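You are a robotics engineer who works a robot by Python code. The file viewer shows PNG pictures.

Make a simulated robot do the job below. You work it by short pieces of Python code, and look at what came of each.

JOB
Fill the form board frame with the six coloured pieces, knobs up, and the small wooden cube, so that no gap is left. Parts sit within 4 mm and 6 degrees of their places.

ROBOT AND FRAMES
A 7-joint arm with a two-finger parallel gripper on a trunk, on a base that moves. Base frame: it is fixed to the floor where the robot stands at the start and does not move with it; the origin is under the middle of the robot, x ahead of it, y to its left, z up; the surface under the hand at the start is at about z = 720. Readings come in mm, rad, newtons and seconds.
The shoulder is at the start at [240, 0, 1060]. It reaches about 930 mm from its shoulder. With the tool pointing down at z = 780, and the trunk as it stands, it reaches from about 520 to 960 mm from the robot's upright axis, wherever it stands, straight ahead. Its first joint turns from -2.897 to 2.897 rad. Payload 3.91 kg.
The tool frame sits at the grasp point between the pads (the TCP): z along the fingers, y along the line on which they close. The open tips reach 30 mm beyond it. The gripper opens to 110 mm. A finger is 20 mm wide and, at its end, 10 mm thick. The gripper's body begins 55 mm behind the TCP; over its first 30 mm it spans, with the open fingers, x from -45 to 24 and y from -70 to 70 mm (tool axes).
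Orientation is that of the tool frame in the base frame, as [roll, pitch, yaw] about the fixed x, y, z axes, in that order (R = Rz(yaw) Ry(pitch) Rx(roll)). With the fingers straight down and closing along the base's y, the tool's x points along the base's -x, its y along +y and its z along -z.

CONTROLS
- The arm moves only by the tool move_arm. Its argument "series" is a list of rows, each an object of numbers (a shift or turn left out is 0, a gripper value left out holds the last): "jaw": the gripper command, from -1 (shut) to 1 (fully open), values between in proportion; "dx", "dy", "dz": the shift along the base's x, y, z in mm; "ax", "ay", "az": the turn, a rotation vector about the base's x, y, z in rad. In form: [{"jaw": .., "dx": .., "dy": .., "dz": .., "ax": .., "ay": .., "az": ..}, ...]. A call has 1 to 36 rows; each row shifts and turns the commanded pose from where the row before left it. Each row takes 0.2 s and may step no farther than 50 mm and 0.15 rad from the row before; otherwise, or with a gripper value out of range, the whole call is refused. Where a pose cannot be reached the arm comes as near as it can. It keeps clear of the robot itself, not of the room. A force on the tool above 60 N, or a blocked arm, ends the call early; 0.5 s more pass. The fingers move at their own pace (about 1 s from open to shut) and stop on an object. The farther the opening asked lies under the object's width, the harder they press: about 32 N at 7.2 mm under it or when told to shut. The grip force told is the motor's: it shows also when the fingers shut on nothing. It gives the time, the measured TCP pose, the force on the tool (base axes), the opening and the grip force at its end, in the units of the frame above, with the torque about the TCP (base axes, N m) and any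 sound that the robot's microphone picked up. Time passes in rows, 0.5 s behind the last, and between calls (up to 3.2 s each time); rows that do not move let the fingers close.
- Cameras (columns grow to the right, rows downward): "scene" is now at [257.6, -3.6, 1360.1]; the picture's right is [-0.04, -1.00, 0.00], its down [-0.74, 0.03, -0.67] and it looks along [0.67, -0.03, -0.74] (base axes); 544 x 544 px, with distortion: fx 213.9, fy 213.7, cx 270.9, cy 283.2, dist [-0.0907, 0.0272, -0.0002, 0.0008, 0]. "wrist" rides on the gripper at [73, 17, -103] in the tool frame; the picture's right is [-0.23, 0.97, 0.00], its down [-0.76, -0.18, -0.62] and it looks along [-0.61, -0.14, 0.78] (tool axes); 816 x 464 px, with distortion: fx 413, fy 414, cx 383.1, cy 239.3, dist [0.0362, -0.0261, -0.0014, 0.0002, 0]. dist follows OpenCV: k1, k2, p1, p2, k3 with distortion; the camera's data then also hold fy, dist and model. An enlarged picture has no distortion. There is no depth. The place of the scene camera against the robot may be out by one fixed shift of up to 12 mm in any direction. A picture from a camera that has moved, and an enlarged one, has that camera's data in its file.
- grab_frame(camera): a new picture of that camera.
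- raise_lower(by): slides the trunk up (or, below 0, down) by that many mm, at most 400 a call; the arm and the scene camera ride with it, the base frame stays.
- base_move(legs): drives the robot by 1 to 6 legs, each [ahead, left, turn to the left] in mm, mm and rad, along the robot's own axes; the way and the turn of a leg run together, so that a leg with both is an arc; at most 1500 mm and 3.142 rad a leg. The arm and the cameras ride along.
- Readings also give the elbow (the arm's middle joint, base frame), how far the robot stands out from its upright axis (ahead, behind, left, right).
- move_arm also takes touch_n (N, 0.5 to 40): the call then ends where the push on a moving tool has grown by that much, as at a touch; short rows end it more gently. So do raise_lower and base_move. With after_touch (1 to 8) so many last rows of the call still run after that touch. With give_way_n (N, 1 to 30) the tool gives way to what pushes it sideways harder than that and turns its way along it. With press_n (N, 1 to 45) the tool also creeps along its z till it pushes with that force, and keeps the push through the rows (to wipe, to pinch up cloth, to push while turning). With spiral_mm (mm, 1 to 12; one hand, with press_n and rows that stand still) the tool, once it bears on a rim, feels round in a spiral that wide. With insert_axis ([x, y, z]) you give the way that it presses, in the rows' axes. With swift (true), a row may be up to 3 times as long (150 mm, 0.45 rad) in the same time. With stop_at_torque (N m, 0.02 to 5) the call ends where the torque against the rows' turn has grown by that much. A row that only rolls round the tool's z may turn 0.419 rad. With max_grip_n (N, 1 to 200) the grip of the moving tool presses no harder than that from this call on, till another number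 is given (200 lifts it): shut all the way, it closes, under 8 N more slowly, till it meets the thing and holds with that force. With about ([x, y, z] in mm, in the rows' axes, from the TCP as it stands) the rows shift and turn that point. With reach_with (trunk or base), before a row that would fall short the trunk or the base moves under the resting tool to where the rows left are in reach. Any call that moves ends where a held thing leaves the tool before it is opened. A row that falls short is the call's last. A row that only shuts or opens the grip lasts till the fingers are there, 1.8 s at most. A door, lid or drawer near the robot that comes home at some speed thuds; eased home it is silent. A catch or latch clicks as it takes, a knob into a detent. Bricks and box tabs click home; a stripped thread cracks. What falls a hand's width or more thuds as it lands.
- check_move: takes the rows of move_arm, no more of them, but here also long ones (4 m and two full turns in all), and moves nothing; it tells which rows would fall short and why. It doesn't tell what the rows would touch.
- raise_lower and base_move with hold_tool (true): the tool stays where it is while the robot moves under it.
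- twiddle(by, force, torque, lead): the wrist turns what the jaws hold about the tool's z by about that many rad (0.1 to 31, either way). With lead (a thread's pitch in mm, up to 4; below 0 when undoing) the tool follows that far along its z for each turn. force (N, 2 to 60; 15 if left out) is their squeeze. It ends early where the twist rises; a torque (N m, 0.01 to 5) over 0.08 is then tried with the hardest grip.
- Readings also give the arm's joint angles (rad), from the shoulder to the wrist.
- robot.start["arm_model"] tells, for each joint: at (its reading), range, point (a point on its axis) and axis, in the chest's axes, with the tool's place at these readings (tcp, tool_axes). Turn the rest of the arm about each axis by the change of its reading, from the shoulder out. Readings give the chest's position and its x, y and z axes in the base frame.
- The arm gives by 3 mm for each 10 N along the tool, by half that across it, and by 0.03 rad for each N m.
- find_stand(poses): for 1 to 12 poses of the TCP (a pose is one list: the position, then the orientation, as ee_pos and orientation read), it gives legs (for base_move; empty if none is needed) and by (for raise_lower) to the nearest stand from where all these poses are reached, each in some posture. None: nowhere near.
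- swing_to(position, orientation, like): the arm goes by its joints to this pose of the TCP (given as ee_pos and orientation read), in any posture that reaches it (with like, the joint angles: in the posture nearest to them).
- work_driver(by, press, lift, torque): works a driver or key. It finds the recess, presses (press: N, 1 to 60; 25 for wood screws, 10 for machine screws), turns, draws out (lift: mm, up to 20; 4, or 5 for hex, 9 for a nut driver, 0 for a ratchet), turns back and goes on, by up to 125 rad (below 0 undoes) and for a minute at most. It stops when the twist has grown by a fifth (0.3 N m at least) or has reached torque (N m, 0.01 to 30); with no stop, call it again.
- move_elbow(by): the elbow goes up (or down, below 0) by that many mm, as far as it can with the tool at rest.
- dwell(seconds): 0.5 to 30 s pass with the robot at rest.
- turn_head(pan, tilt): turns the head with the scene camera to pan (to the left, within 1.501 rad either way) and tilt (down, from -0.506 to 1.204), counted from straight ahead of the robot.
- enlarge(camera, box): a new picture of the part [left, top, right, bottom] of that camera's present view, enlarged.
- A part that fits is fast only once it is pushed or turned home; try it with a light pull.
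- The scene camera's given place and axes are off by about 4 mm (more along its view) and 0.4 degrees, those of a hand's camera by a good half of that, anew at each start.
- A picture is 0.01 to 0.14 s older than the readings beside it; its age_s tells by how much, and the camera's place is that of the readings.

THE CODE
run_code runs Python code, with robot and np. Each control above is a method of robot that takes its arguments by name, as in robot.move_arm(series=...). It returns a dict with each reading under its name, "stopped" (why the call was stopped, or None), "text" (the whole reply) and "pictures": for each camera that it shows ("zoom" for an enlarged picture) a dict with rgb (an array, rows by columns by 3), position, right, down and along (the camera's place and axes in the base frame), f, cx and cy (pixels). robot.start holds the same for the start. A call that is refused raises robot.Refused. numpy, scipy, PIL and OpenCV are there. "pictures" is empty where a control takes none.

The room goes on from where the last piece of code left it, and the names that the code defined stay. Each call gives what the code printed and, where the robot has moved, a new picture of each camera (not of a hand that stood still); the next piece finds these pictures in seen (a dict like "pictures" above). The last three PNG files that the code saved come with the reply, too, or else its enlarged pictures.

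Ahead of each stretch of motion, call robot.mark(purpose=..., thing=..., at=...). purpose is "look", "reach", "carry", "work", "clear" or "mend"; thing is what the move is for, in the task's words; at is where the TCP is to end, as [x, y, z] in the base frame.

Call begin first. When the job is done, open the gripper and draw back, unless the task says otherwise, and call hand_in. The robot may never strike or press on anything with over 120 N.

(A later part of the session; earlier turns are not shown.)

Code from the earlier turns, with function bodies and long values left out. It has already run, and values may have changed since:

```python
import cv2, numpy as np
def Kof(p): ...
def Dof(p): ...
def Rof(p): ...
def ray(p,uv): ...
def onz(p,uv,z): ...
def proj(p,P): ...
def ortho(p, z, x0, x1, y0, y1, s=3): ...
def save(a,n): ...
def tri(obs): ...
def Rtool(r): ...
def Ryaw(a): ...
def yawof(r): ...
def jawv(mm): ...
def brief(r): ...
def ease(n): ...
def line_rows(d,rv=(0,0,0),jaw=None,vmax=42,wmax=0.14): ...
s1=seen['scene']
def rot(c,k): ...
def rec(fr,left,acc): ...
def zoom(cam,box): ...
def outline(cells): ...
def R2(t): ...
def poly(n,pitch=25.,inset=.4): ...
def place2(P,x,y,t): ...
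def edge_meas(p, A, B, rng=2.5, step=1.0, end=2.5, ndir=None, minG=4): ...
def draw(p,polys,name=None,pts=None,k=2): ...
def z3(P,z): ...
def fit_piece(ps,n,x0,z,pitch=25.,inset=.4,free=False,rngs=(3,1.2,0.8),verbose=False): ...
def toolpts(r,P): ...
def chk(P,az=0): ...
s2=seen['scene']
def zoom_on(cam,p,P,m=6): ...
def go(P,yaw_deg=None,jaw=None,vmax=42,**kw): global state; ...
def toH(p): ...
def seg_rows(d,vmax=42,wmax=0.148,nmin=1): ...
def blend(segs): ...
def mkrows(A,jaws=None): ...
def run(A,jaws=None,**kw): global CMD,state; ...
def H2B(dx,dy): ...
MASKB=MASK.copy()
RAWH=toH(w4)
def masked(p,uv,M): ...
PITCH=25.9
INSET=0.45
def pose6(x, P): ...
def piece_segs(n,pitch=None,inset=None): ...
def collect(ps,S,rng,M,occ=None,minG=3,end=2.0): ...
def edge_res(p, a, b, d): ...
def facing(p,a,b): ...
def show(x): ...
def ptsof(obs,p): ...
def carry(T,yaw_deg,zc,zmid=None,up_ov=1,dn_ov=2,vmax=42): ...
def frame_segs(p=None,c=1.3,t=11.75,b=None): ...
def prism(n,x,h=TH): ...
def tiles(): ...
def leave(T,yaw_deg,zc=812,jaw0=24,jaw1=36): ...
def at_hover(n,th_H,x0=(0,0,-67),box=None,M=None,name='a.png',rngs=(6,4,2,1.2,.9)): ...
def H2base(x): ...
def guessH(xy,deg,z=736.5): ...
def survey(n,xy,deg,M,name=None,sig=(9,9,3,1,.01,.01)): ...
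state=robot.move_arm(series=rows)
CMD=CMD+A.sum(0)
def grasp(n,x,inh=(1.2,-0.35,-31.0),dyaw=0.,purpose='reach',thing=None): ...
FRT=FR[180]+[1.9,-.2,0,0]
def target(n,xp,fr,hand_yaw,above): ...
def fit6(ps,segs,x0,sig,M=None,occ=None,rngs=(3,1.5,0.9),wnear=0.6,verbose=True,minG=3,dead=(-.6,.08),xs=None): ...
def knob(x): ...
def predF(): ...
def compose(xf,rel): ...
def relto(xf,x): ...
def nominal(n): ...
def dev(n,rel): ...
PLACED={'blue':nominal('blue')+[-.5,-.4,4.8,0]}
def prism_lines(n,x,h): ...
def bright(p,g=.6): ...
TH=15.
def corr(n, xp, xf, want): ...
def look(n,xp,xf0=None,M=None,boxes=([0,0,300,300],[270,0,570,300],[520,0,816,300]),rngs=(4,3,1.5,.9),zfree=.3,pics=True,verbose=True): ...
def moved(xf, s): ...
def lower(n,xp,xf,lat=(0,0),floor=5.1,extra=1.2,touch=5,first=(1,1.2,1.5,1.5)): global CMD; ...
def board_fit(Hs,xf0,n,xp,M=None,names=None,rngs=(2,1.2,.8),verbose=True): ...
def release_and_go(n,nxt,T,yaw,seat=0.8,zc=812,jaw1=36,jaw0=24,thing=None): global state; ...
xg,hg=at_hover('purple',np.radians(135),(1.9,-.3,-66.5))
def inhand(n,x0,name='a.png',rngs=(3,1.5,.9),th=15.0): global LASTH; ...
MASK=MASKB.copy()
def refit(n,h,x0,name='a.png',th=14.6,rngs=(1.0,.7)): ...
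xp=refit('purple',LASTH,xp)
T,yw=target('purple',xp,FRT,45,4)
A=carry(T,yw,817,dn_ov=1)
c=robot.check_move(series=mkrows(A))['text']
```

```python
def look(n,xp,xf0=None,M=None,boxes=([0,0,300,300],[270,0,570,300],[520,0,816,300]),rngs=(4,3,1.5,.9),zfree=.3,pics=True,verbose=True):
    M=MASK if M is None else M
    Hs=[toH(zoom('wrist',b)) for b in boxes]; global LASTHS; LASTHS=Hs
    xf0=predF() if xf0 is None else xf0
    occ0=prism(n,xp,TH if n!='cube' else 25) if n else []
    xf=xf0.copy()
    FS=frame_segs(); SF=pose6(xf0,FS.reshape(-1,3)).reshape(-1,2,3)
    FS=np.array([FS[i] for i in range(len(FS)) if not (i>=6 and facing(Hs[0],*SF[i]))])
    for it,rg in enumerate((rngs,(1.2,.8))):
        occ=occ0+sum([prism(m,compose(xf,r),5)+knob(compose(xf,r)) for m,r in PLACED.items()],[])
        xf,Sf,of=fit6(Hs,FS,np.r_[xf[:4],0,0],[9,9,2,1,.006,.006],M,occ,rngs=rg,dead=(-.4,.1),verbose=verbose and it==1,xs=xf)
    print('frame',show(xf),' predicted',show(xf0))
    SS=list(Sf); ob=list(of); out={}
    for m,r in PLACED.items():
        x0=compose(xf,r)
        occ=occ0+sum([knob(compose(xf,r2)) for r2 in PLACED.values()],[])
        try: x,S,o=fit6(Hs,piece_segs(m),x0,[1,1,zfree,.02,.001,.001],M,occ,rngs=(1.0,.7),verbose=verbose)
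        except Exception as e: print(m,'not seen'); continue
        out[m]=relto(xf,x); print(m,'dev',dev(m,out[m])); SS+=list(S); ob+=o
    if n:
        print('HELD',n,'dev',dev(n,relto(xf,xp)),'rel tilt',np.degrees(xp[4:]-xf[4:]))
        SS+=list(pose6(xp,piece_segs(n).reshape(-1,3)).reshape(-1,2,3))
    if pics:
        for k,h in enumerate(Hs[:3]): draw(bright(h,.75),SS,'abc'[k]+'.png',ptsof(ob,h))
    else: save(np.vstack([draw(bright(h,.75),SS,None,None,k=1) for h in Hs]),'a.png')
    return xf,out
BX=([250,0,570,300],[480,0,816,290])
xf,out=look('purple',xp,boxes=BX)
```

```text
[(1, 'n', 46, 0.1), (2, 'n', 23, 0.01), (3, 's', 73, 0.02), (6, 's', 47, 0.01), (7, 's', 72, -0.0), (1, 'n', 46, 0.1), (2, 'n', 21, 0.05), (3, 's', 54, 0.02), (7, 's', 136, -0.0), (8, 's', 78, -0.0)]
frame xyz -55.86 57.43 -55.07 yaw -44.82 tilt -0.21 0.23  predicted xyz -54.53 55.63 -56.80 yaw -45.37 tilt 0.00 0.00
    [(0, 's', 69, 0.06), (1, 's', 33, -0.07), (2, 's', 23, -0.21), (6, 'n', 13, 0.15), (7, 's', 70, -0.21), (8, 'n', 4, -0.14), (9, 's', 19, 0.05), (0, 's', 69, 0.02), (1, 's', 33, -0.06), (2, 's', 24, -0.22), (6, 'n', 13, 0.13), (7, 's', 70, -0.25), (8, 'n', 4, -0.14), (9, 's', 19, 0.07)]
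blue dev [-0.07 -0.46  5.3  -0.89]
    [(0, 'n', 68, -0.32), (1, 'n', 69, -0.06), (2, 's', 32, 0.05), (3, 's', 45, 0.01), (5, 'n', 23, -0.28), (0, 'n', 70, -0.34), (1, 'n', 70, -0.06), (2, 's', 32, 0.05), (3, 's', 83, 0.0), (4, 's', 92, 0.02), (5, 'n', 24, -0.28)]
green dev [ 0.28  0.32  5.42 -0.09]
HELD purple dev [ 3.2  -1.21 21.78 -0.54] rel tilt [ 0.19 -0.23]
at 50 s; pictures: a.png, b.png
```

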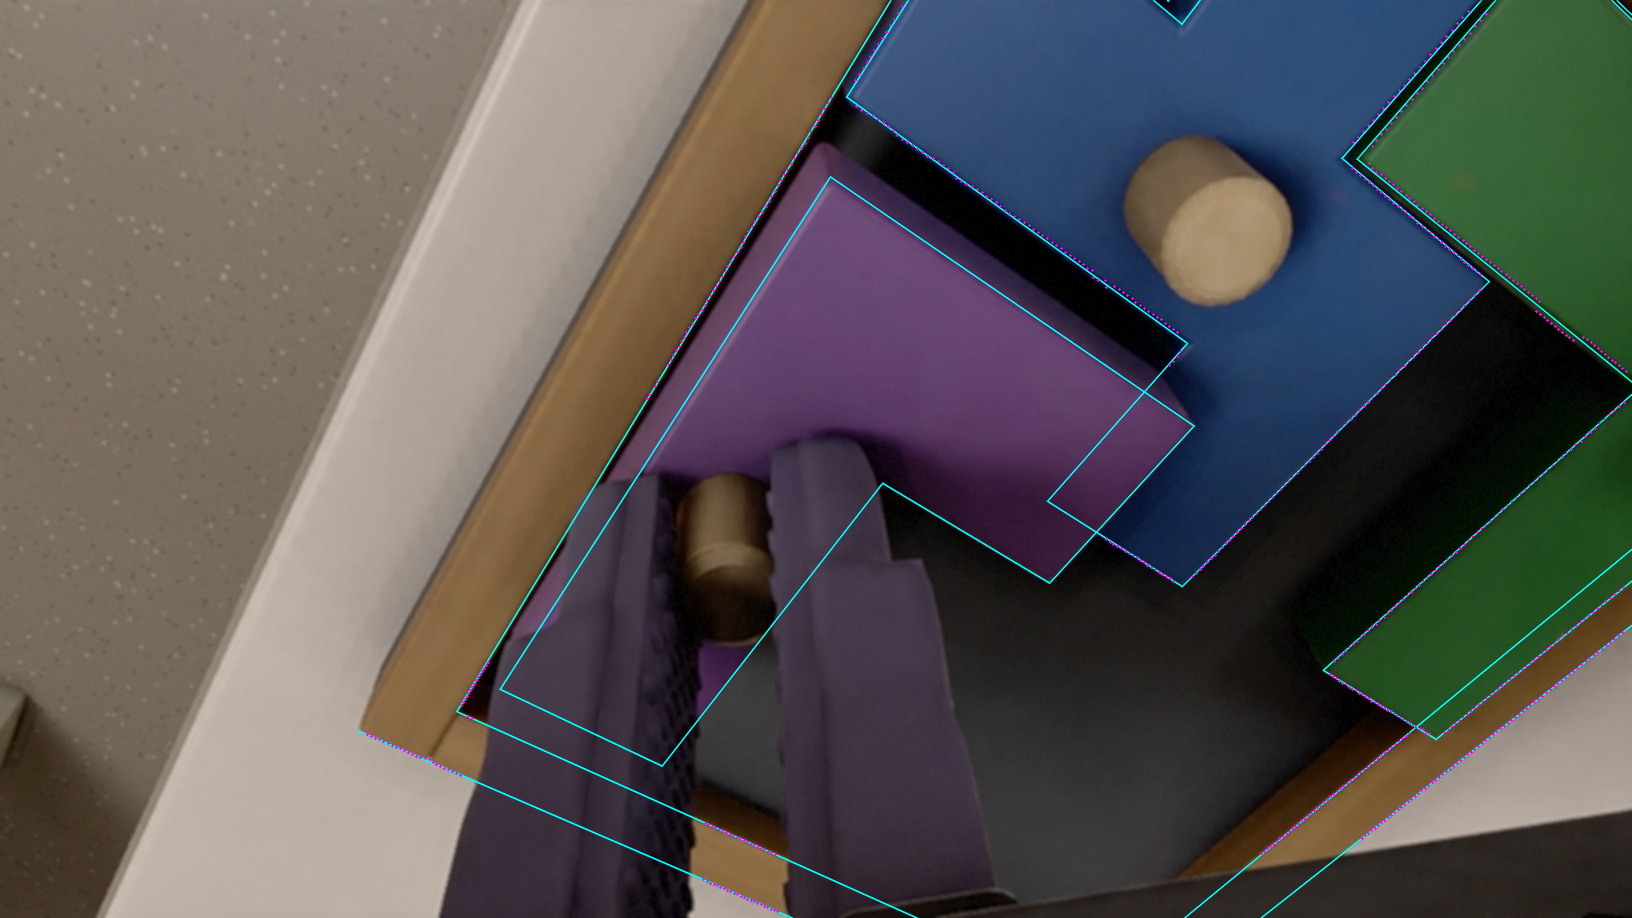

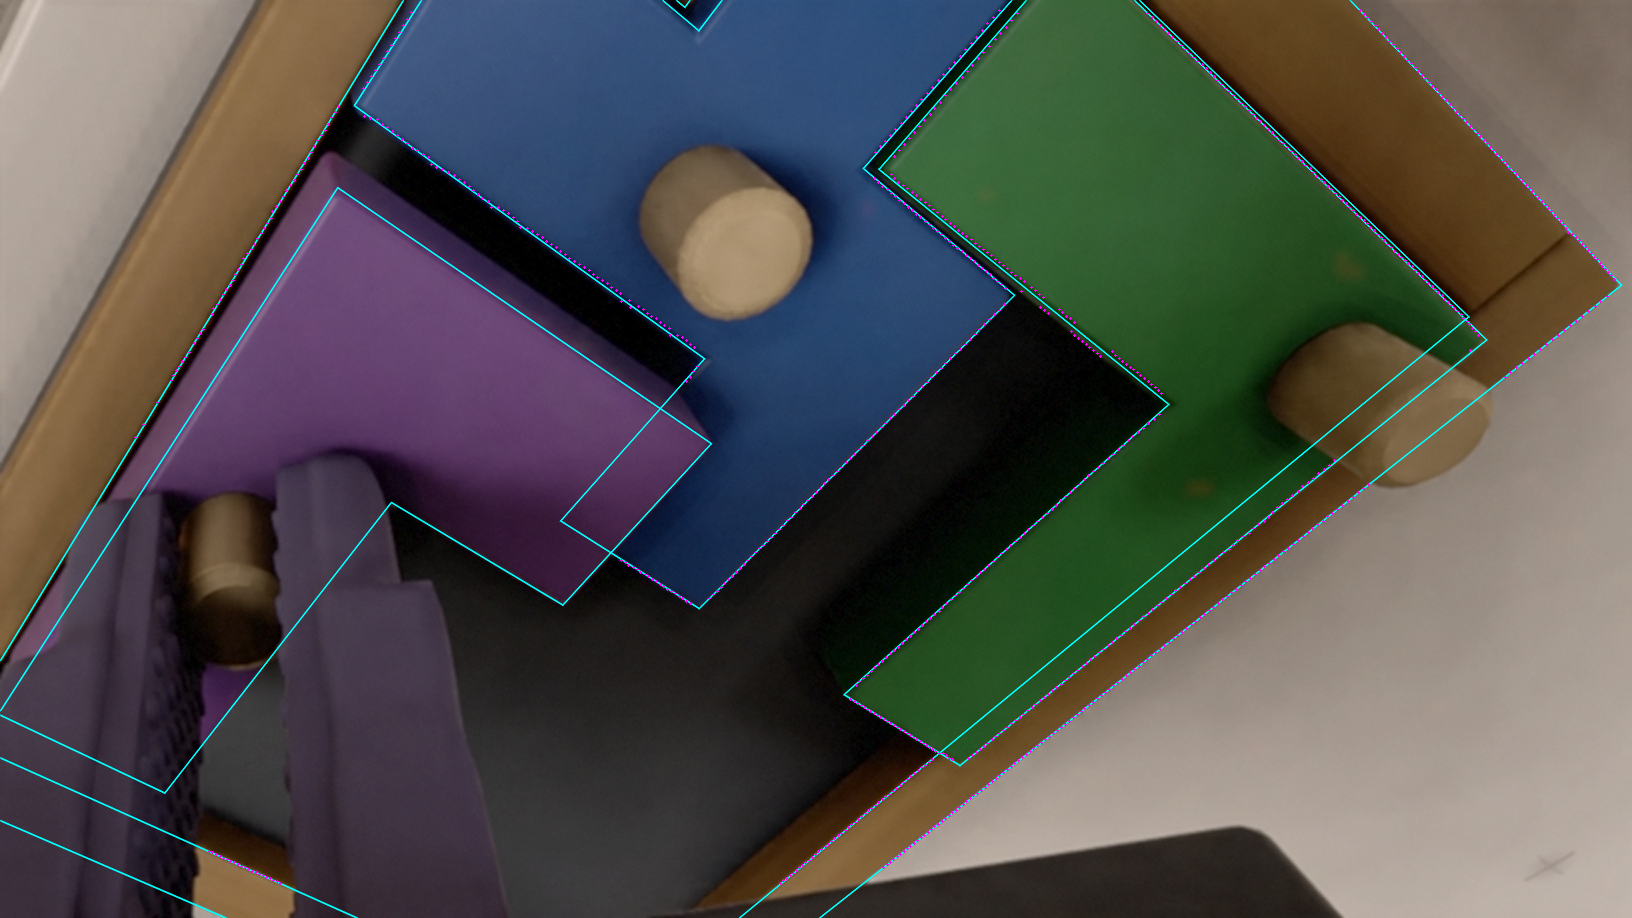

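```python
PLACED.update(out)
s,dv=corr('purple',xp,xf,(.7,-.6,0)); s[2]=-.5
robot.mark(purpose='carry',thing='purple piece',at=(CMD[:3]+s[:3]+[0,0,-16]).tolist())
run([s*.6,s*.4])
xf,out=look('purple',xp,moved(xf,s),boxes=BX,rngs=(2,1.2),pics=False,verbose=False)
```

```text
dev [ 3.2  -1.21 21.78 -0.54] step [-2.52  0.59] 0.54
t 50.4 pos [946.2, -125.4, 794.5] yaw 45.58 deg ori [3.137, 0.002, -2.346] F [-0.6, 0.0, 0.3] T [0.0, -0.01, -0.01] gap 11.6 grip 32.2 stop None
   q [0.581, 1.435, -1.583, 1.419, 1.443, -1.536, 0.052] elbow [681.5, -375.8, 1017.7] base [125.2, -212.4, 0.009] trunk [-581.0, 101.0]
   CMD [ 945.31 -124.62  794.24] 45.92 rows 2
   ["joints allow a turn about the tool's z of: [2.967, -2.967]"]
frame xyz -53.20 55.34 -55.03 yaw -45.29 tilt -0.12 0.28  predicted xyz -53.98 55.76 -54.57 yaw -45.37 tilt -0.21 0.23
blue dev [-0.13 -0.59  5.5  -0.92]
green dev [ 0.25  0.19  5.57 -0.1 ]
HELD purple dev [-0.18 -0.97 21.88 -0.08] rel tilt [ 0.1  -0.28]
at 50 s; pictures: scene, wrist, a.png
```

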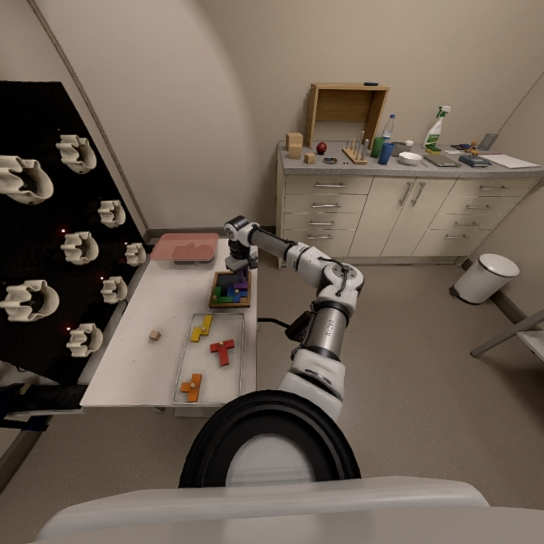

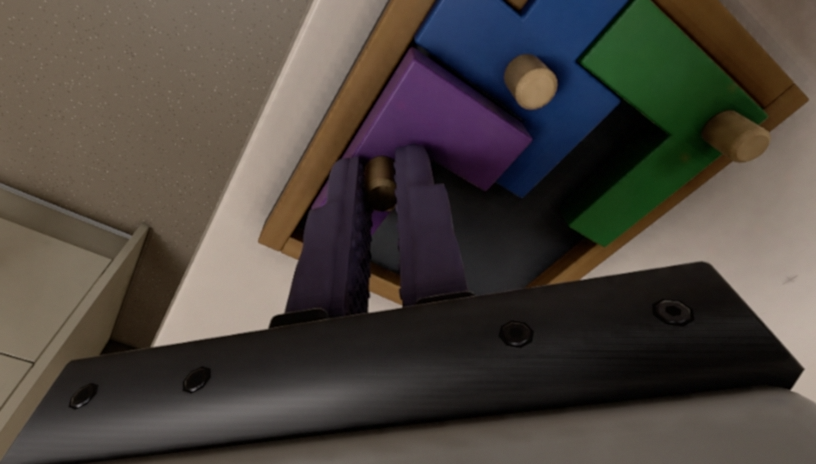

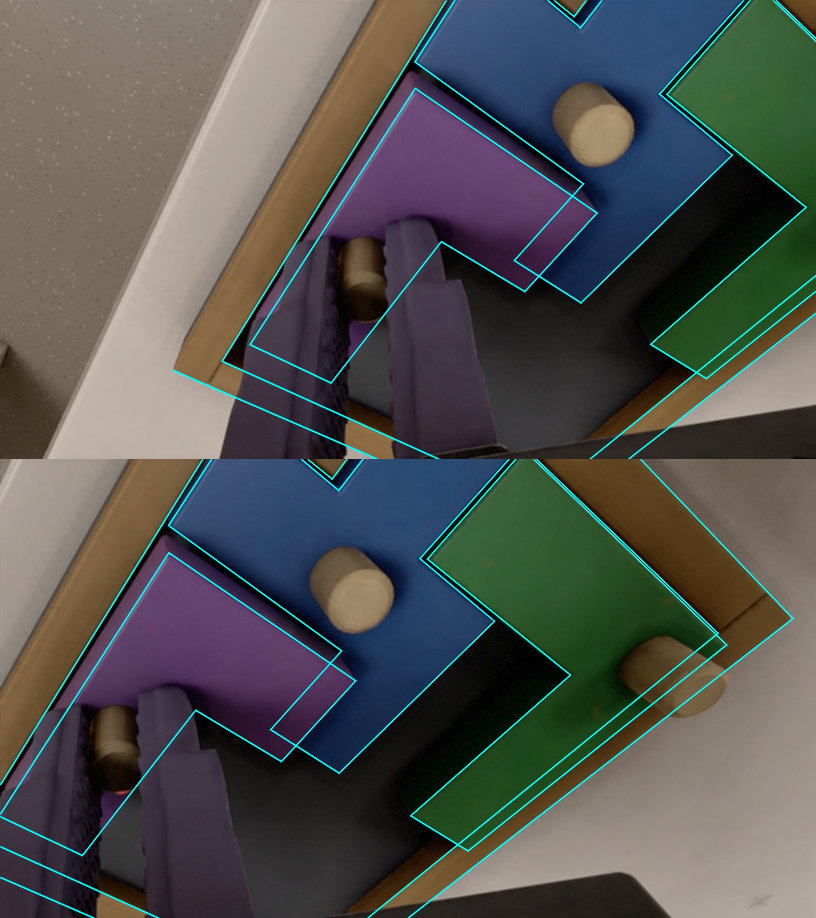

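```python
def lower(n,xp,xf,lat=(0,0),lat2=(0,0),floor=5.3,extra=1.0,touch=5,first=(1,1.2,1.5,1.5)):
    global CMD
    h=dev(n,relto(xf,xp))[2]-floor
    zs=list(first); rest=h-sum(zs)-2.5; k=max(1,int(np.ceil(rest/2.2))); zs+=[rest/k]*k+[1.3,1.2,extra/2,extra/2]
    A=np.array([[0,0,-z,0] for z in zs]); A[0,:2]=np.array(lat); A[2,:2]=np.array(lat2)
    c0=CMD.copy(); run(A,touch_n=touch)
    if state['stopped']:
        import re; m=re.search(r'row (\d+)',state['stopped']); k=int(m.group(1)); CMD=c0+A[:max(k-2,0)].sum(0); print('stop row',k,'of',len(A),'depth',A[:k,2].sum(),'expected',-h)
        s=CMD-c0; s[2]=max(s[2],-h)
    else: s=CMD-c0; s[2]=-h
    return moved(xf,s),c0
xf0,c0=lower('purple',xp,xf,lat=(.3,0),lat2=(0,.3))
xf,out=look('purple',xp,xf0,boxes=BX,rngs=(3,2,1.2),pics=False,verbose=False)
```

```text
t 53.2 pos [947.1, -125.0, 777.8] yaw 45.47 deg ori [3.137, 0.001, -2.348] F [-0.5, 0.2, -0.2] T [-0.01, 0.0, 0.01] gap 11.6 grip 31.7 stop None
   q [0.576, 1.41, -1.597, 1.403, 1.422, -1.518, 0.047] elbow [683.3, -372.1, 1005.2] base [125.2, -212.4, 0.009] trunk [-581.0, 101.0]
   CMD [ 945.61 -124.32  776.67] 45.92 rows 13
   ["joints allow a turn about the tool's z of: [2.967, -2.967]"]
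frame xyz -54.10 55.82 -38.44 yaw -45.35 tilt -0.25 0.22  predicted xyz -53.62 55.35 -38.45 yaw -45.29 tilt -0.12 0.28
blue dev [ 0.21 -0.61  5.54 -0.39]
green dev [ 0.34  0.1   5.49 -0.05]
HELD purple dev [ 0.83 -0.49  5.11 -0.01] rel tilt [ 0.23 -0.22]
at 53 s; pictures: scene, wrist, a.png
```

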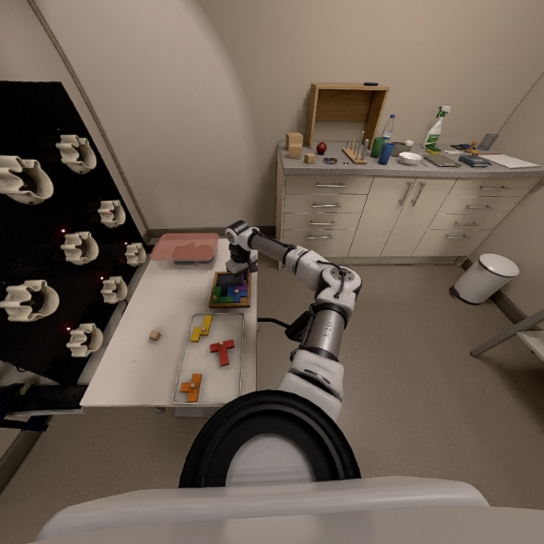

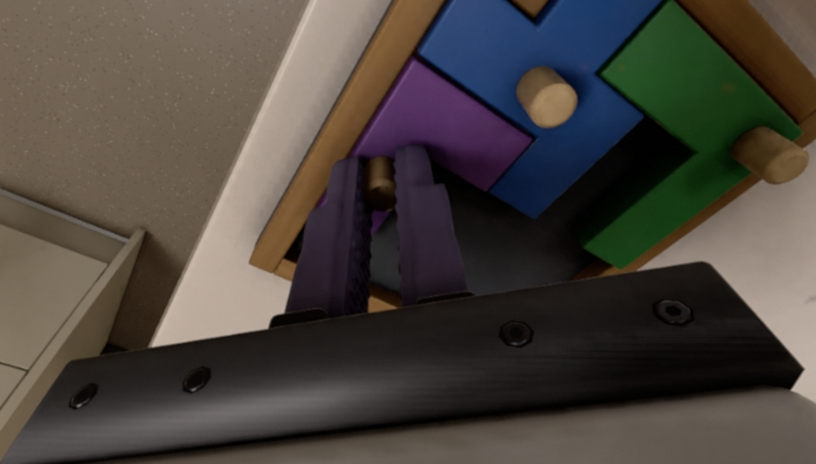

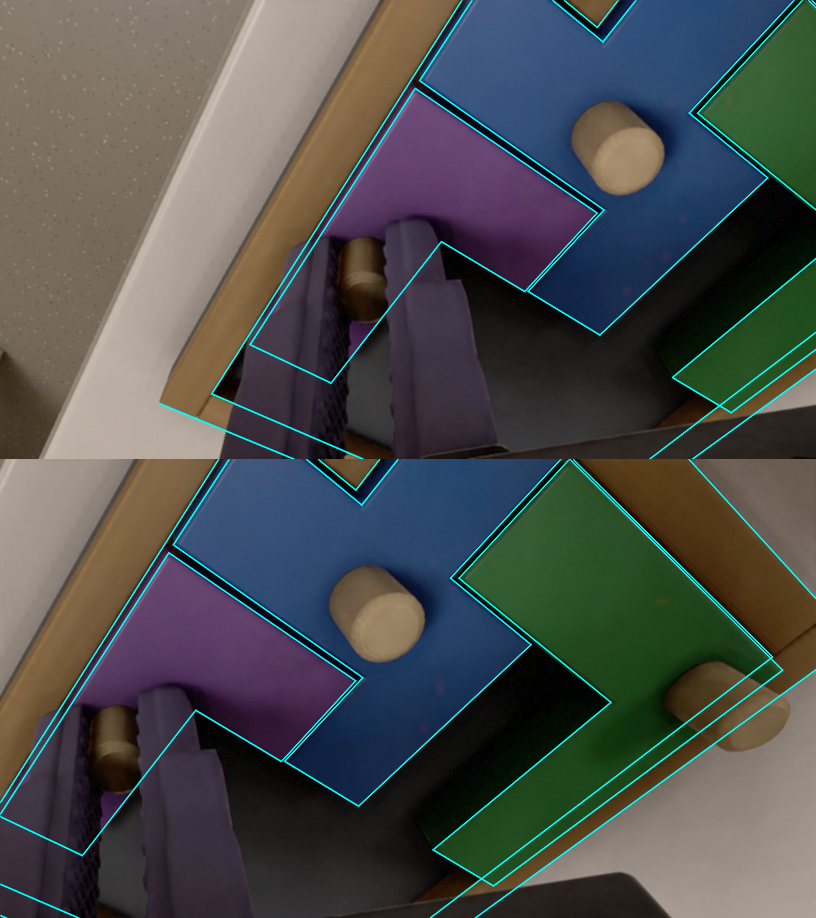

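```python
PLACED.update(out)
run([[-1.3,-.1,-.3,0]])
xf,out=look('purple',xp,moved(xf,np.array([-1.3,-.1,0,0])),boxes=BX,rngs=(2,1.2),pics=False,verbose=False)
PLACED.update(out); PLACED['purple']=relto(xf,xp); PLACED['purple'][2]=5.3
release_and_go('purple piece','yellow piece',[742.4,1,803],-49.6,seat=0)
xg,hg=at_hover('yellow',np.radians(45),(1.9,-.3,-66.5),name='b.png')
```

```text
t 53.9 pos [945.1, -126.0, 778.0] yaw 45.58 deg ori [3.138, 0.002, -2.346] F [0.0, 0.2, -0.1] T [-0.04, -0.04, 0.0] gap 11.6 grip 32.2 stop None
   q [0.579, 1.408, -1.597, 1.412, 1.421, -1.518, 0.051] elbow [684.7, -374.1, 1005.5] base [125.2, -212.4, 0.009] trunk [-581.0, 101.0]
   CMD [ 944.31 -124.42  776.37] 45.92 rows 1
   ["joints allow a turn about the tool's z of: [2.967, -2.967]"]
frame xyz -53.14 54.60 -37.73 yaw -45.33 tilt -0.19 0.24  predicted xyz -53.12 54.95 -38.44 yaw -45.35 tilt -0.25 0.22
blue dev [-0.45 -0.65  5.66 -0.06]
green dev [ 0.29  0.09  5.52 -0.08]
HELD purple dev [-0.72 -0.34  4.47 -0.04] rel tilt [ 0.17 -0.24]
t 54.6 pos [945.0, -126.0, 778.0] yaw 45.47 deg ori [3.136, 0.002, -2.348] F [-0.4, 0.1, -0.4] T [0.01, -0.01, 0.03] gap 24.7 grip 0.1 stop None
   q [0.581, 1.408, -1.597, 1.412, 1.421, -1.518, 0.052] elbow [680.3, -371.7, 1006.1] base [125.2, -212.4, 0.009] trunk [-581.0, 101.0]
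   CMD [ 944.31 -124.42  776.37] 45.92 rows 1
   ['mean force: [0.48, -0.07, 0.0]', "joints allow a turn about the tool's z of: [2.967, -2.967]"]
14 every row is in reach
t 57.8 pos [743.2, 0.9, 803.4] yaw -49.77 deg ori [3.136, 0.003, 2.273] F [-0.3, -0.3, 0.3] T [-0.01, 0.0, 0.0] gap 36.5 grip 0.1 stop None
   q [0.541, 1.314, -1.576, 2.042, 1.332, -1.677, 2.367] elbow [682.7, -357.7, 974.2] base [125.2, -212.4, 0.009] trunk [-581.0, 101.0]
   CMD [742.4   1.  803. ] -49.60 rows 14
   ["joints allow a turn about the tool's z of: [0.698, -5.411]"]
    [(0, 's', 33, -0.0), (1, 'n', 33, -0.6), (2, 's', 69, 0.0), (3, 's', 8, -0.17), (4, 'n', 45, -0.57), (5, 's', 33, 0.05), (6, 'n', 58, -0.56), (7, 's', 26, 0.09)]
yellow xyz -0.76 -2.02 -65.31 yaw 45.21 tilt -0.02 0.05
at 58 s; pictures: scene, wrist, a.png, b.png
```

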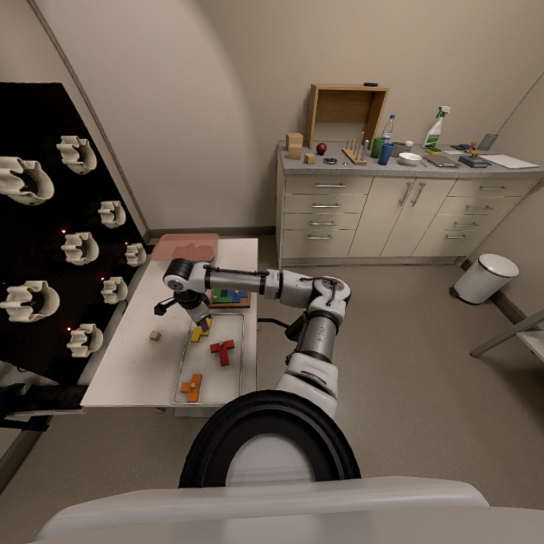

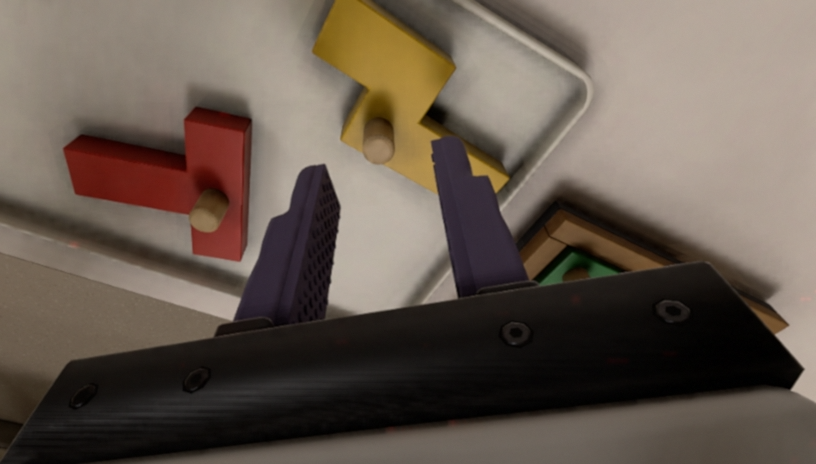

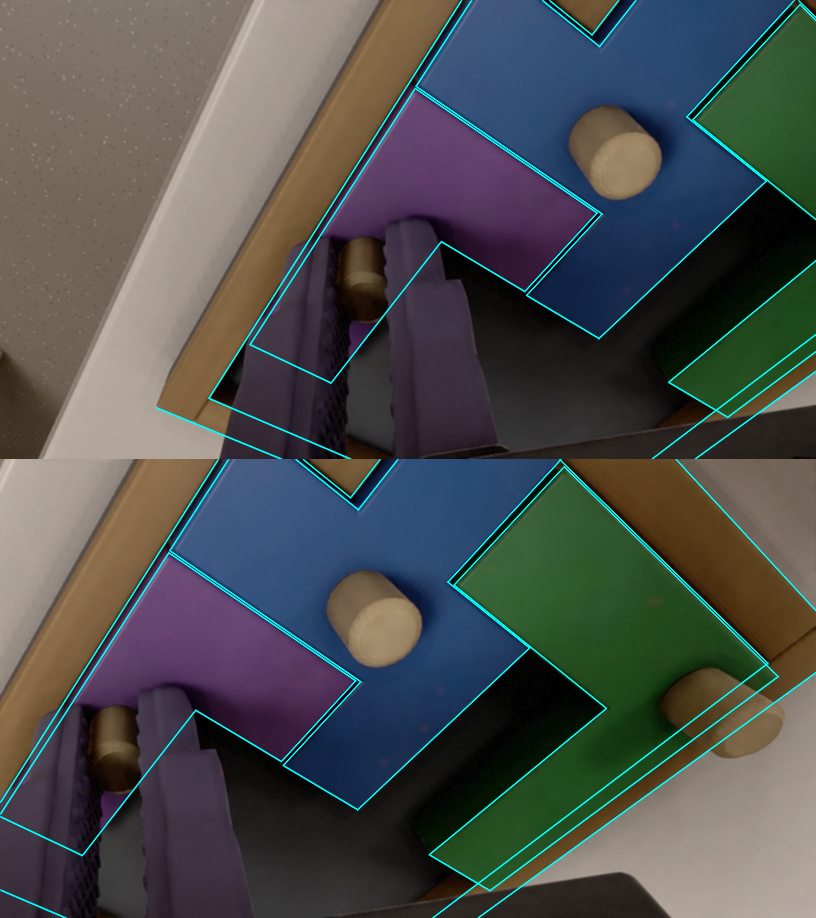

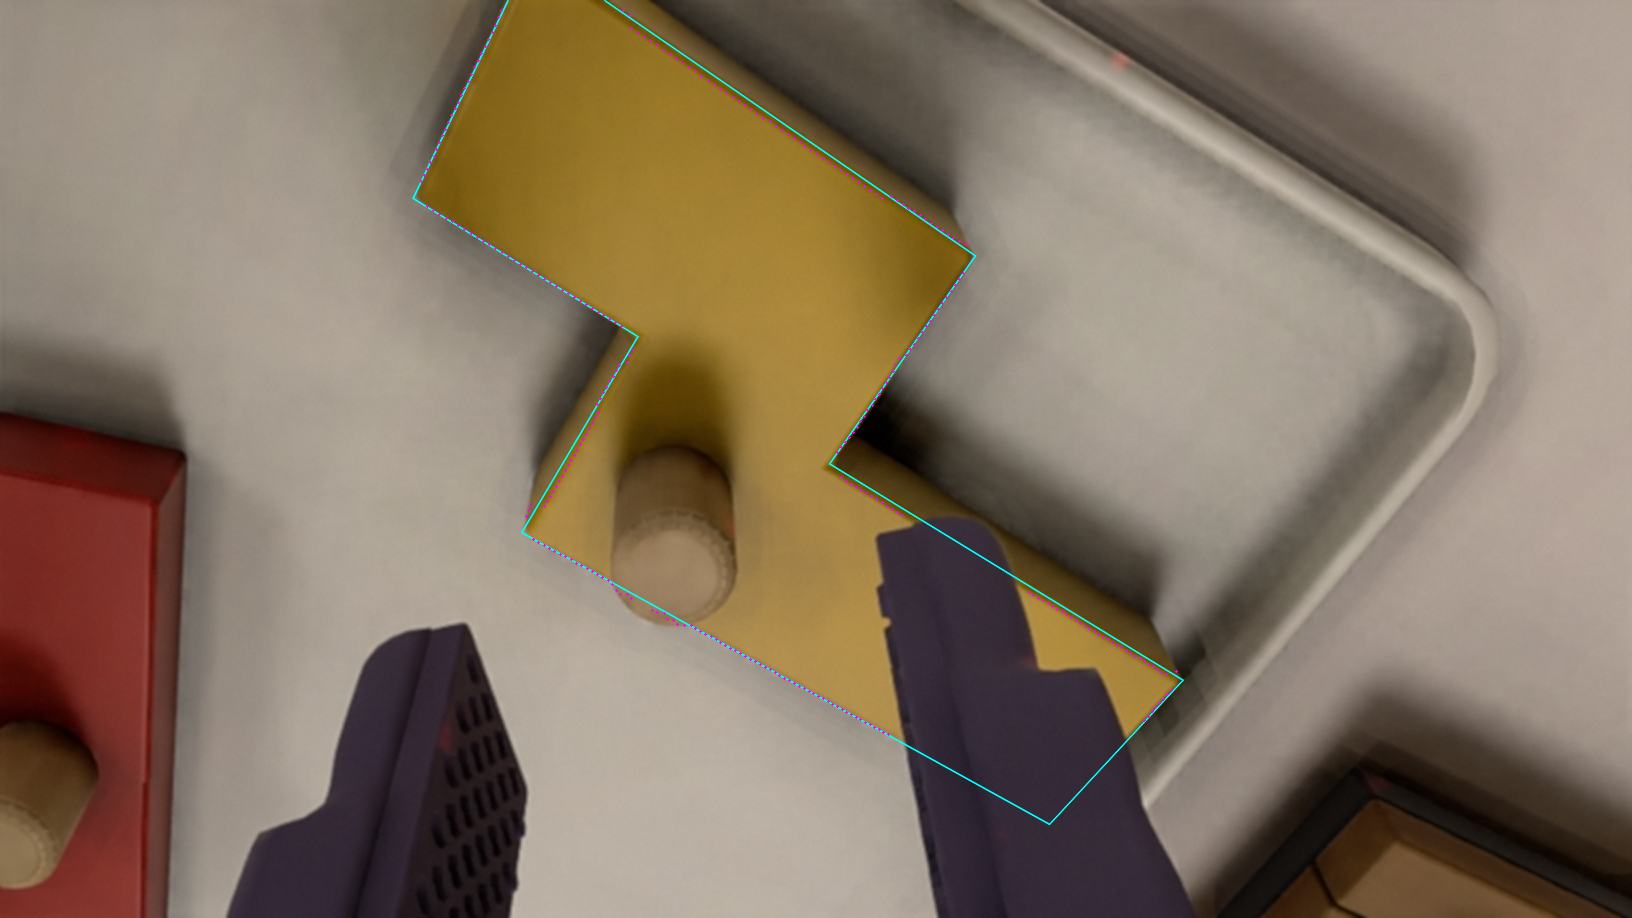

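```python
def crop(p,c,k=8,r=30): return cv2.resize(np.ascontiguousarray(bright(p,.6)['rgb'][c[1]-r:c[1]+r,c[0]-r:c[0]+r]),None,fx=k,fy=k,interpolation=cv2.INTER_CUBIC)
save(np.hstack([crop(s1,(360,293)),crop(s2,(303,325)),crop(seen['scene'],(303,325))]),'c.png')
print(tri([(s1,(366,276)),(s2,(309,309))]),tri([(s1,(344,296)),(s2,(286,330))]))
xp=grasp('yellow',xg,inh=(1.5,-.35,-33))
xp=refit('yellow',LASTH,xp)
```

```text
(array([ 720.98, -331.13,  870.5 ]), [1.6, 1.6]) (array([ 696.73, -268.73,  800.51]), [1.7, 1.7])
t 59.7 pos [740.8, 1.0, 770.0] yaw -49.71 deg ori [3.136, 0.003, 2.274] F [-0.3, -0.5, 0.4] T [0.0, 0.0, 0.02] gap 11.5 grip 32.1 stop None
   q [0.55, 1.269, -1.635, 2.03, 1.265, -1.642, 2.356] elbow [677.2, -355.4, 955.6] base [125.2, -212.4, 0.009] trunk [-575.0, 107.0]
   CMD [739.67   1.64 770.69] -49.60 rows 5
   ["joints allow a turn about the tool's z of: [0.698, -5.411]"]
    [(0, 's', 33, 0.05), (1, 'n', 14, 0.01), (2, 's', 25, 0.0), (3, 's', 32, -0.01), (4, 'n', 69, -0.66), (5, 's', 33, 0.01), (6, 'n', 69, 0.09), (7, 'n', 32, 0.48)]
yellow in hand xyz 1.71 -0.45 -32.68 yaw 45.03 tilt -0.07 0.09
    [(0, 's', 33, -0.06), (1, 'n', 14, 0.21), (2, 's', 26, -0.11), (3, 's', 32, 0.04), (4, 'n', 69, -0.45), (5, 's', 33, -0.04), (6, 'n', 69, 0.35), (7, 'n', 32, 0.48), (8, 's', 22, -0.14), (9, 's', 70, 0.05), (10, 's', 69, 0.05)]
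yellow refit xyz 2.26 -0.49 -33.41 yaw 45.02 tilt -0.06 -0.13
at 60 s; pictures: scene, wrist, c.png, a.png
```

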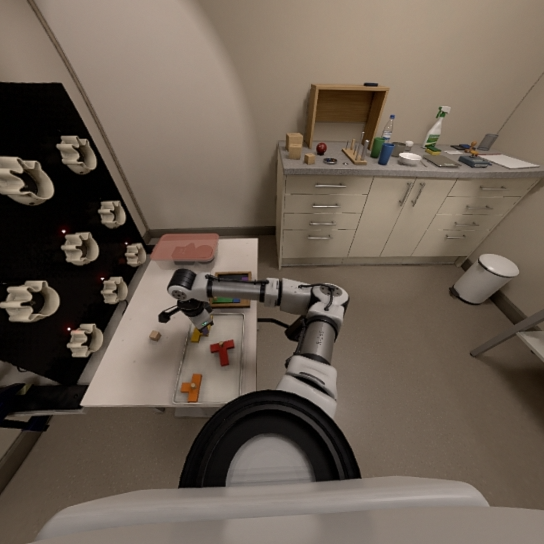

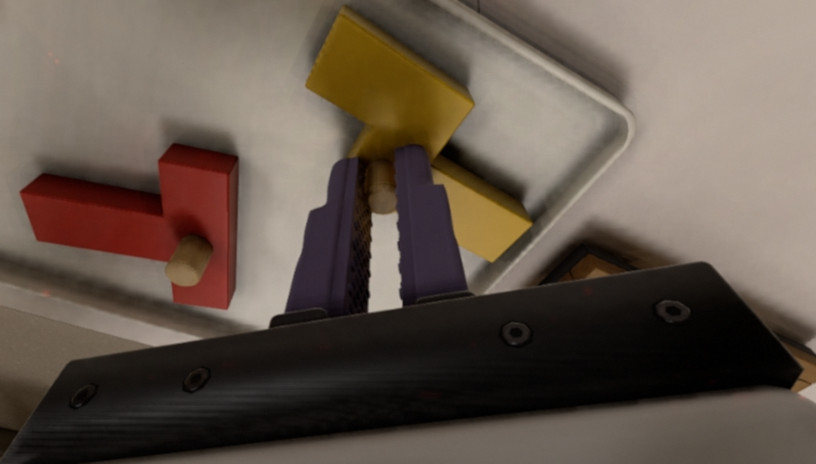

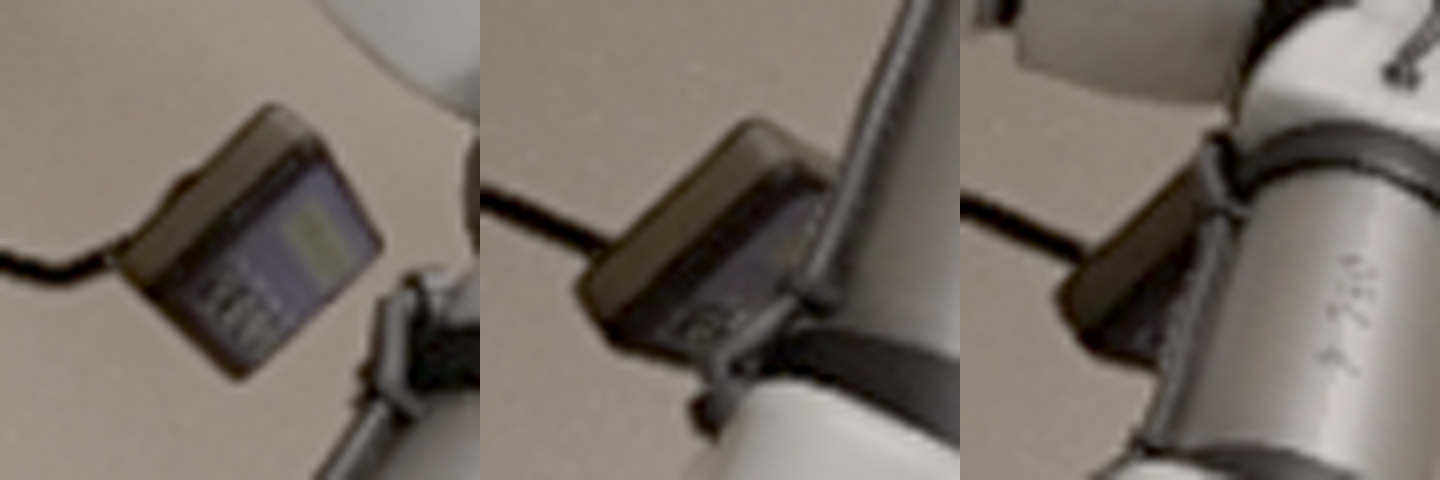

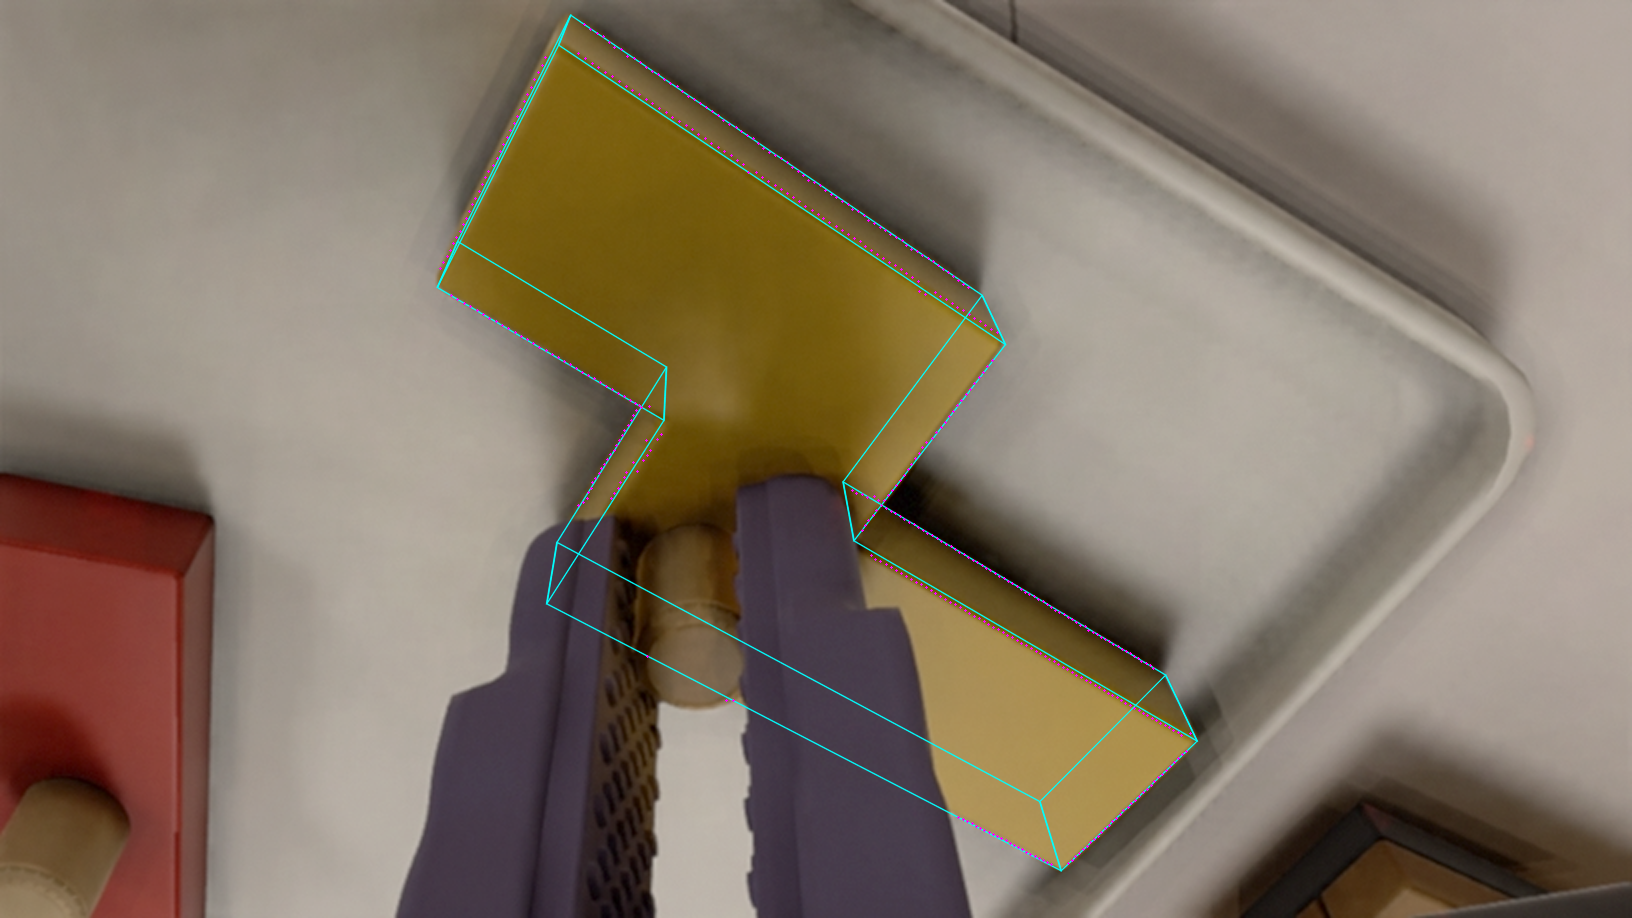

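```python
xp=inhand('yellow',[1.71,-.4,-32.7,np.radians(45.03),0,0],name=None,rngs=(1.2,.8))
T,yw=target('yellow',xp,FRT,135,4.5); print(T,yw)
A=carry(T,yw,819,dn_ov=1)
c=robot.check_move(series=mkrows(A))['text']; print(len(A),c)
if c.startswith('every'):
    robot.mark(purpose='carry',thing='yellow piece',at=T); run(A)
```

```text
[(0, 's', 33, 0.05), (1, 'n', 14, 0.13), (2, 's', 28, 0.01), (3, 's', 32, -0.06), (4, 'n', 70, -0.59), (5, 's', 33, 0.01), (6, 'n', 69, 0.09), (7, 'n', 32, 0.46)]
yellow in hand xyz 1.69 -0.44 -32.64 yaw 45.03 tilt -0.07 0.10
[945.8253092183093, -48.47112359052491, 794.5835335399106] 134.97644578872462
29 every row is in reach
t 66.0 pos [948.2, -48.7, 793.7] yaw 134.62 deg ori [3.138, -0.002, -0.792] F [0.4, 0.3, 0.1] T [-0.01, -0.01, -0.05] gap 11.5 grip 31.4 stop None
   q [0.408, 1.457, -1.602, 1.333, 1.468, -1.517, -1.41] elbow [709.3, -314.7, 1025.2] base [125.2, -212.4, 0.009] trunk [-582.0, 100.0]
   CMD [945.83 -48.47 794.58] 134.98 rows 29
   ["joints allow a turn about the tool's z of: [4.363, -1.571]"]
at 66 s; pictures: scene, wrist, 176_zoom.png
```

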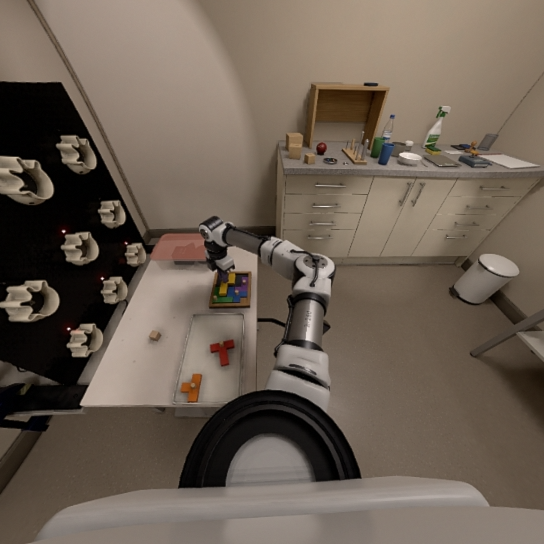

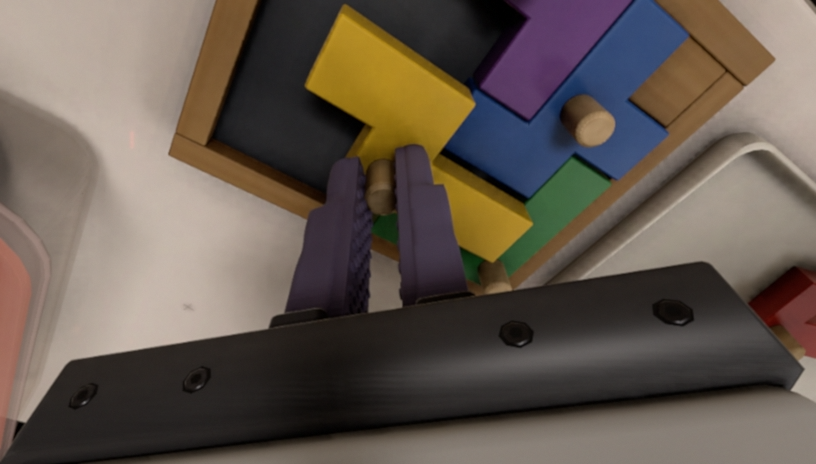

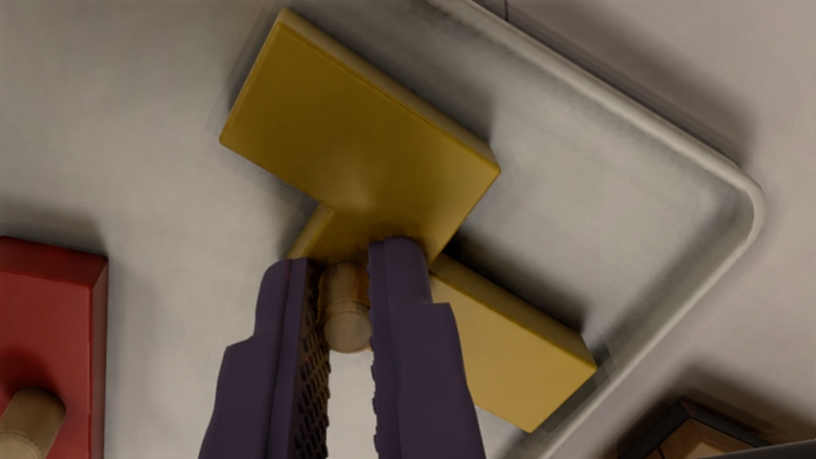

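```python
xq=inhand('yellow',xp,name='c.png',rngs=(1.2,.8))
BX=([150,0,500,290],[440,0,800,300])
xf,out=look('yellow',xp,boxes=BX)
```

```text
[(0, 's', 33, -0.0), (1, 'n', 14, 0.09), (2, 's', 27, 0.05), (3, 's', 32, -0.05), (4, 'n', 70, 0.1), (5, 's', 33, 0.05), (6, 'n', 69, -0.0), (7, 'n', 32, 0.24)]
yellow in hand xyz 1.41 -0.38 -31.98 yaw 45.10 tilt -0.13 0.21
    [(1, 'n', 74, 0.1), (2, 'n', 86, 0.2), (7, 's', 93, 0.0), (8, 's', 106, -0.0), (9, 's', 60, -0.0), (1, 'n', 19, 0.1), (6, 's', 49, -0.0), (8, 's', 26, 0.03), (9, 's', 190, -0.0)]
frame xyz 2.14 110.86 -56.34 yaw -134.47 tilt -0.17 0.06  predicted xyz 1.63 109.44 -56.64 yaw -134.97 tilt 0.00 0.00
    [(0, 's', 63, -0.05), (1, 's', 33, 0.01), (7, 'n', 35, 0.34), (8, 'n', 33, -0.3), (0, 's', 63, -0.0), (1, 's', 33, 0.01), (2, 's', 33, 0.05), (3, 's', 32, 0.01), (4, 'n', 33, -0.2), (5, 's', 33, 0.01), (6, 's', 25, -0.4), (7, 'n', 66, 0.39), (8, 'n', 33, -0.3)]
blue dev [-0.23 -0.84  5.5  -0.19]
    [(0, 'n', 36, 0.13), (2, 'n', 5, 0.06), (3, 's', 30, 0.0), (4, 's', 64, 0.02), (5, 'n', 5, -0.41), (0, 'n', 36, 0.18), (2, 'n', 5, 0.06), (3, 's', 30, 0.0), (4, 's', 88, 0.02), (5, 'n', 32, -0.41)]
green dev [ 0.73  0.09  5.54 -0.15]
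    [(0, 'n', 10, 0.17), (1, 'n', 33, 0.0), (2, 's', 32, -0.02), (3, 's', 35, -0.0), (0, 'n', 11, 0.52), (1, 'n', 33, -0.03), (2, 's', 32, -0.01), (3, 's', 65, 0.0)]
purple dev [-0.82 -0.95  5.29  0.17]
HELD yellow dev [ 2.12 -0.02 23.35 -0.5 ] rel tilt [0.11 0.04]
at 66 s; pictures: c.png, a.png, b.png
```

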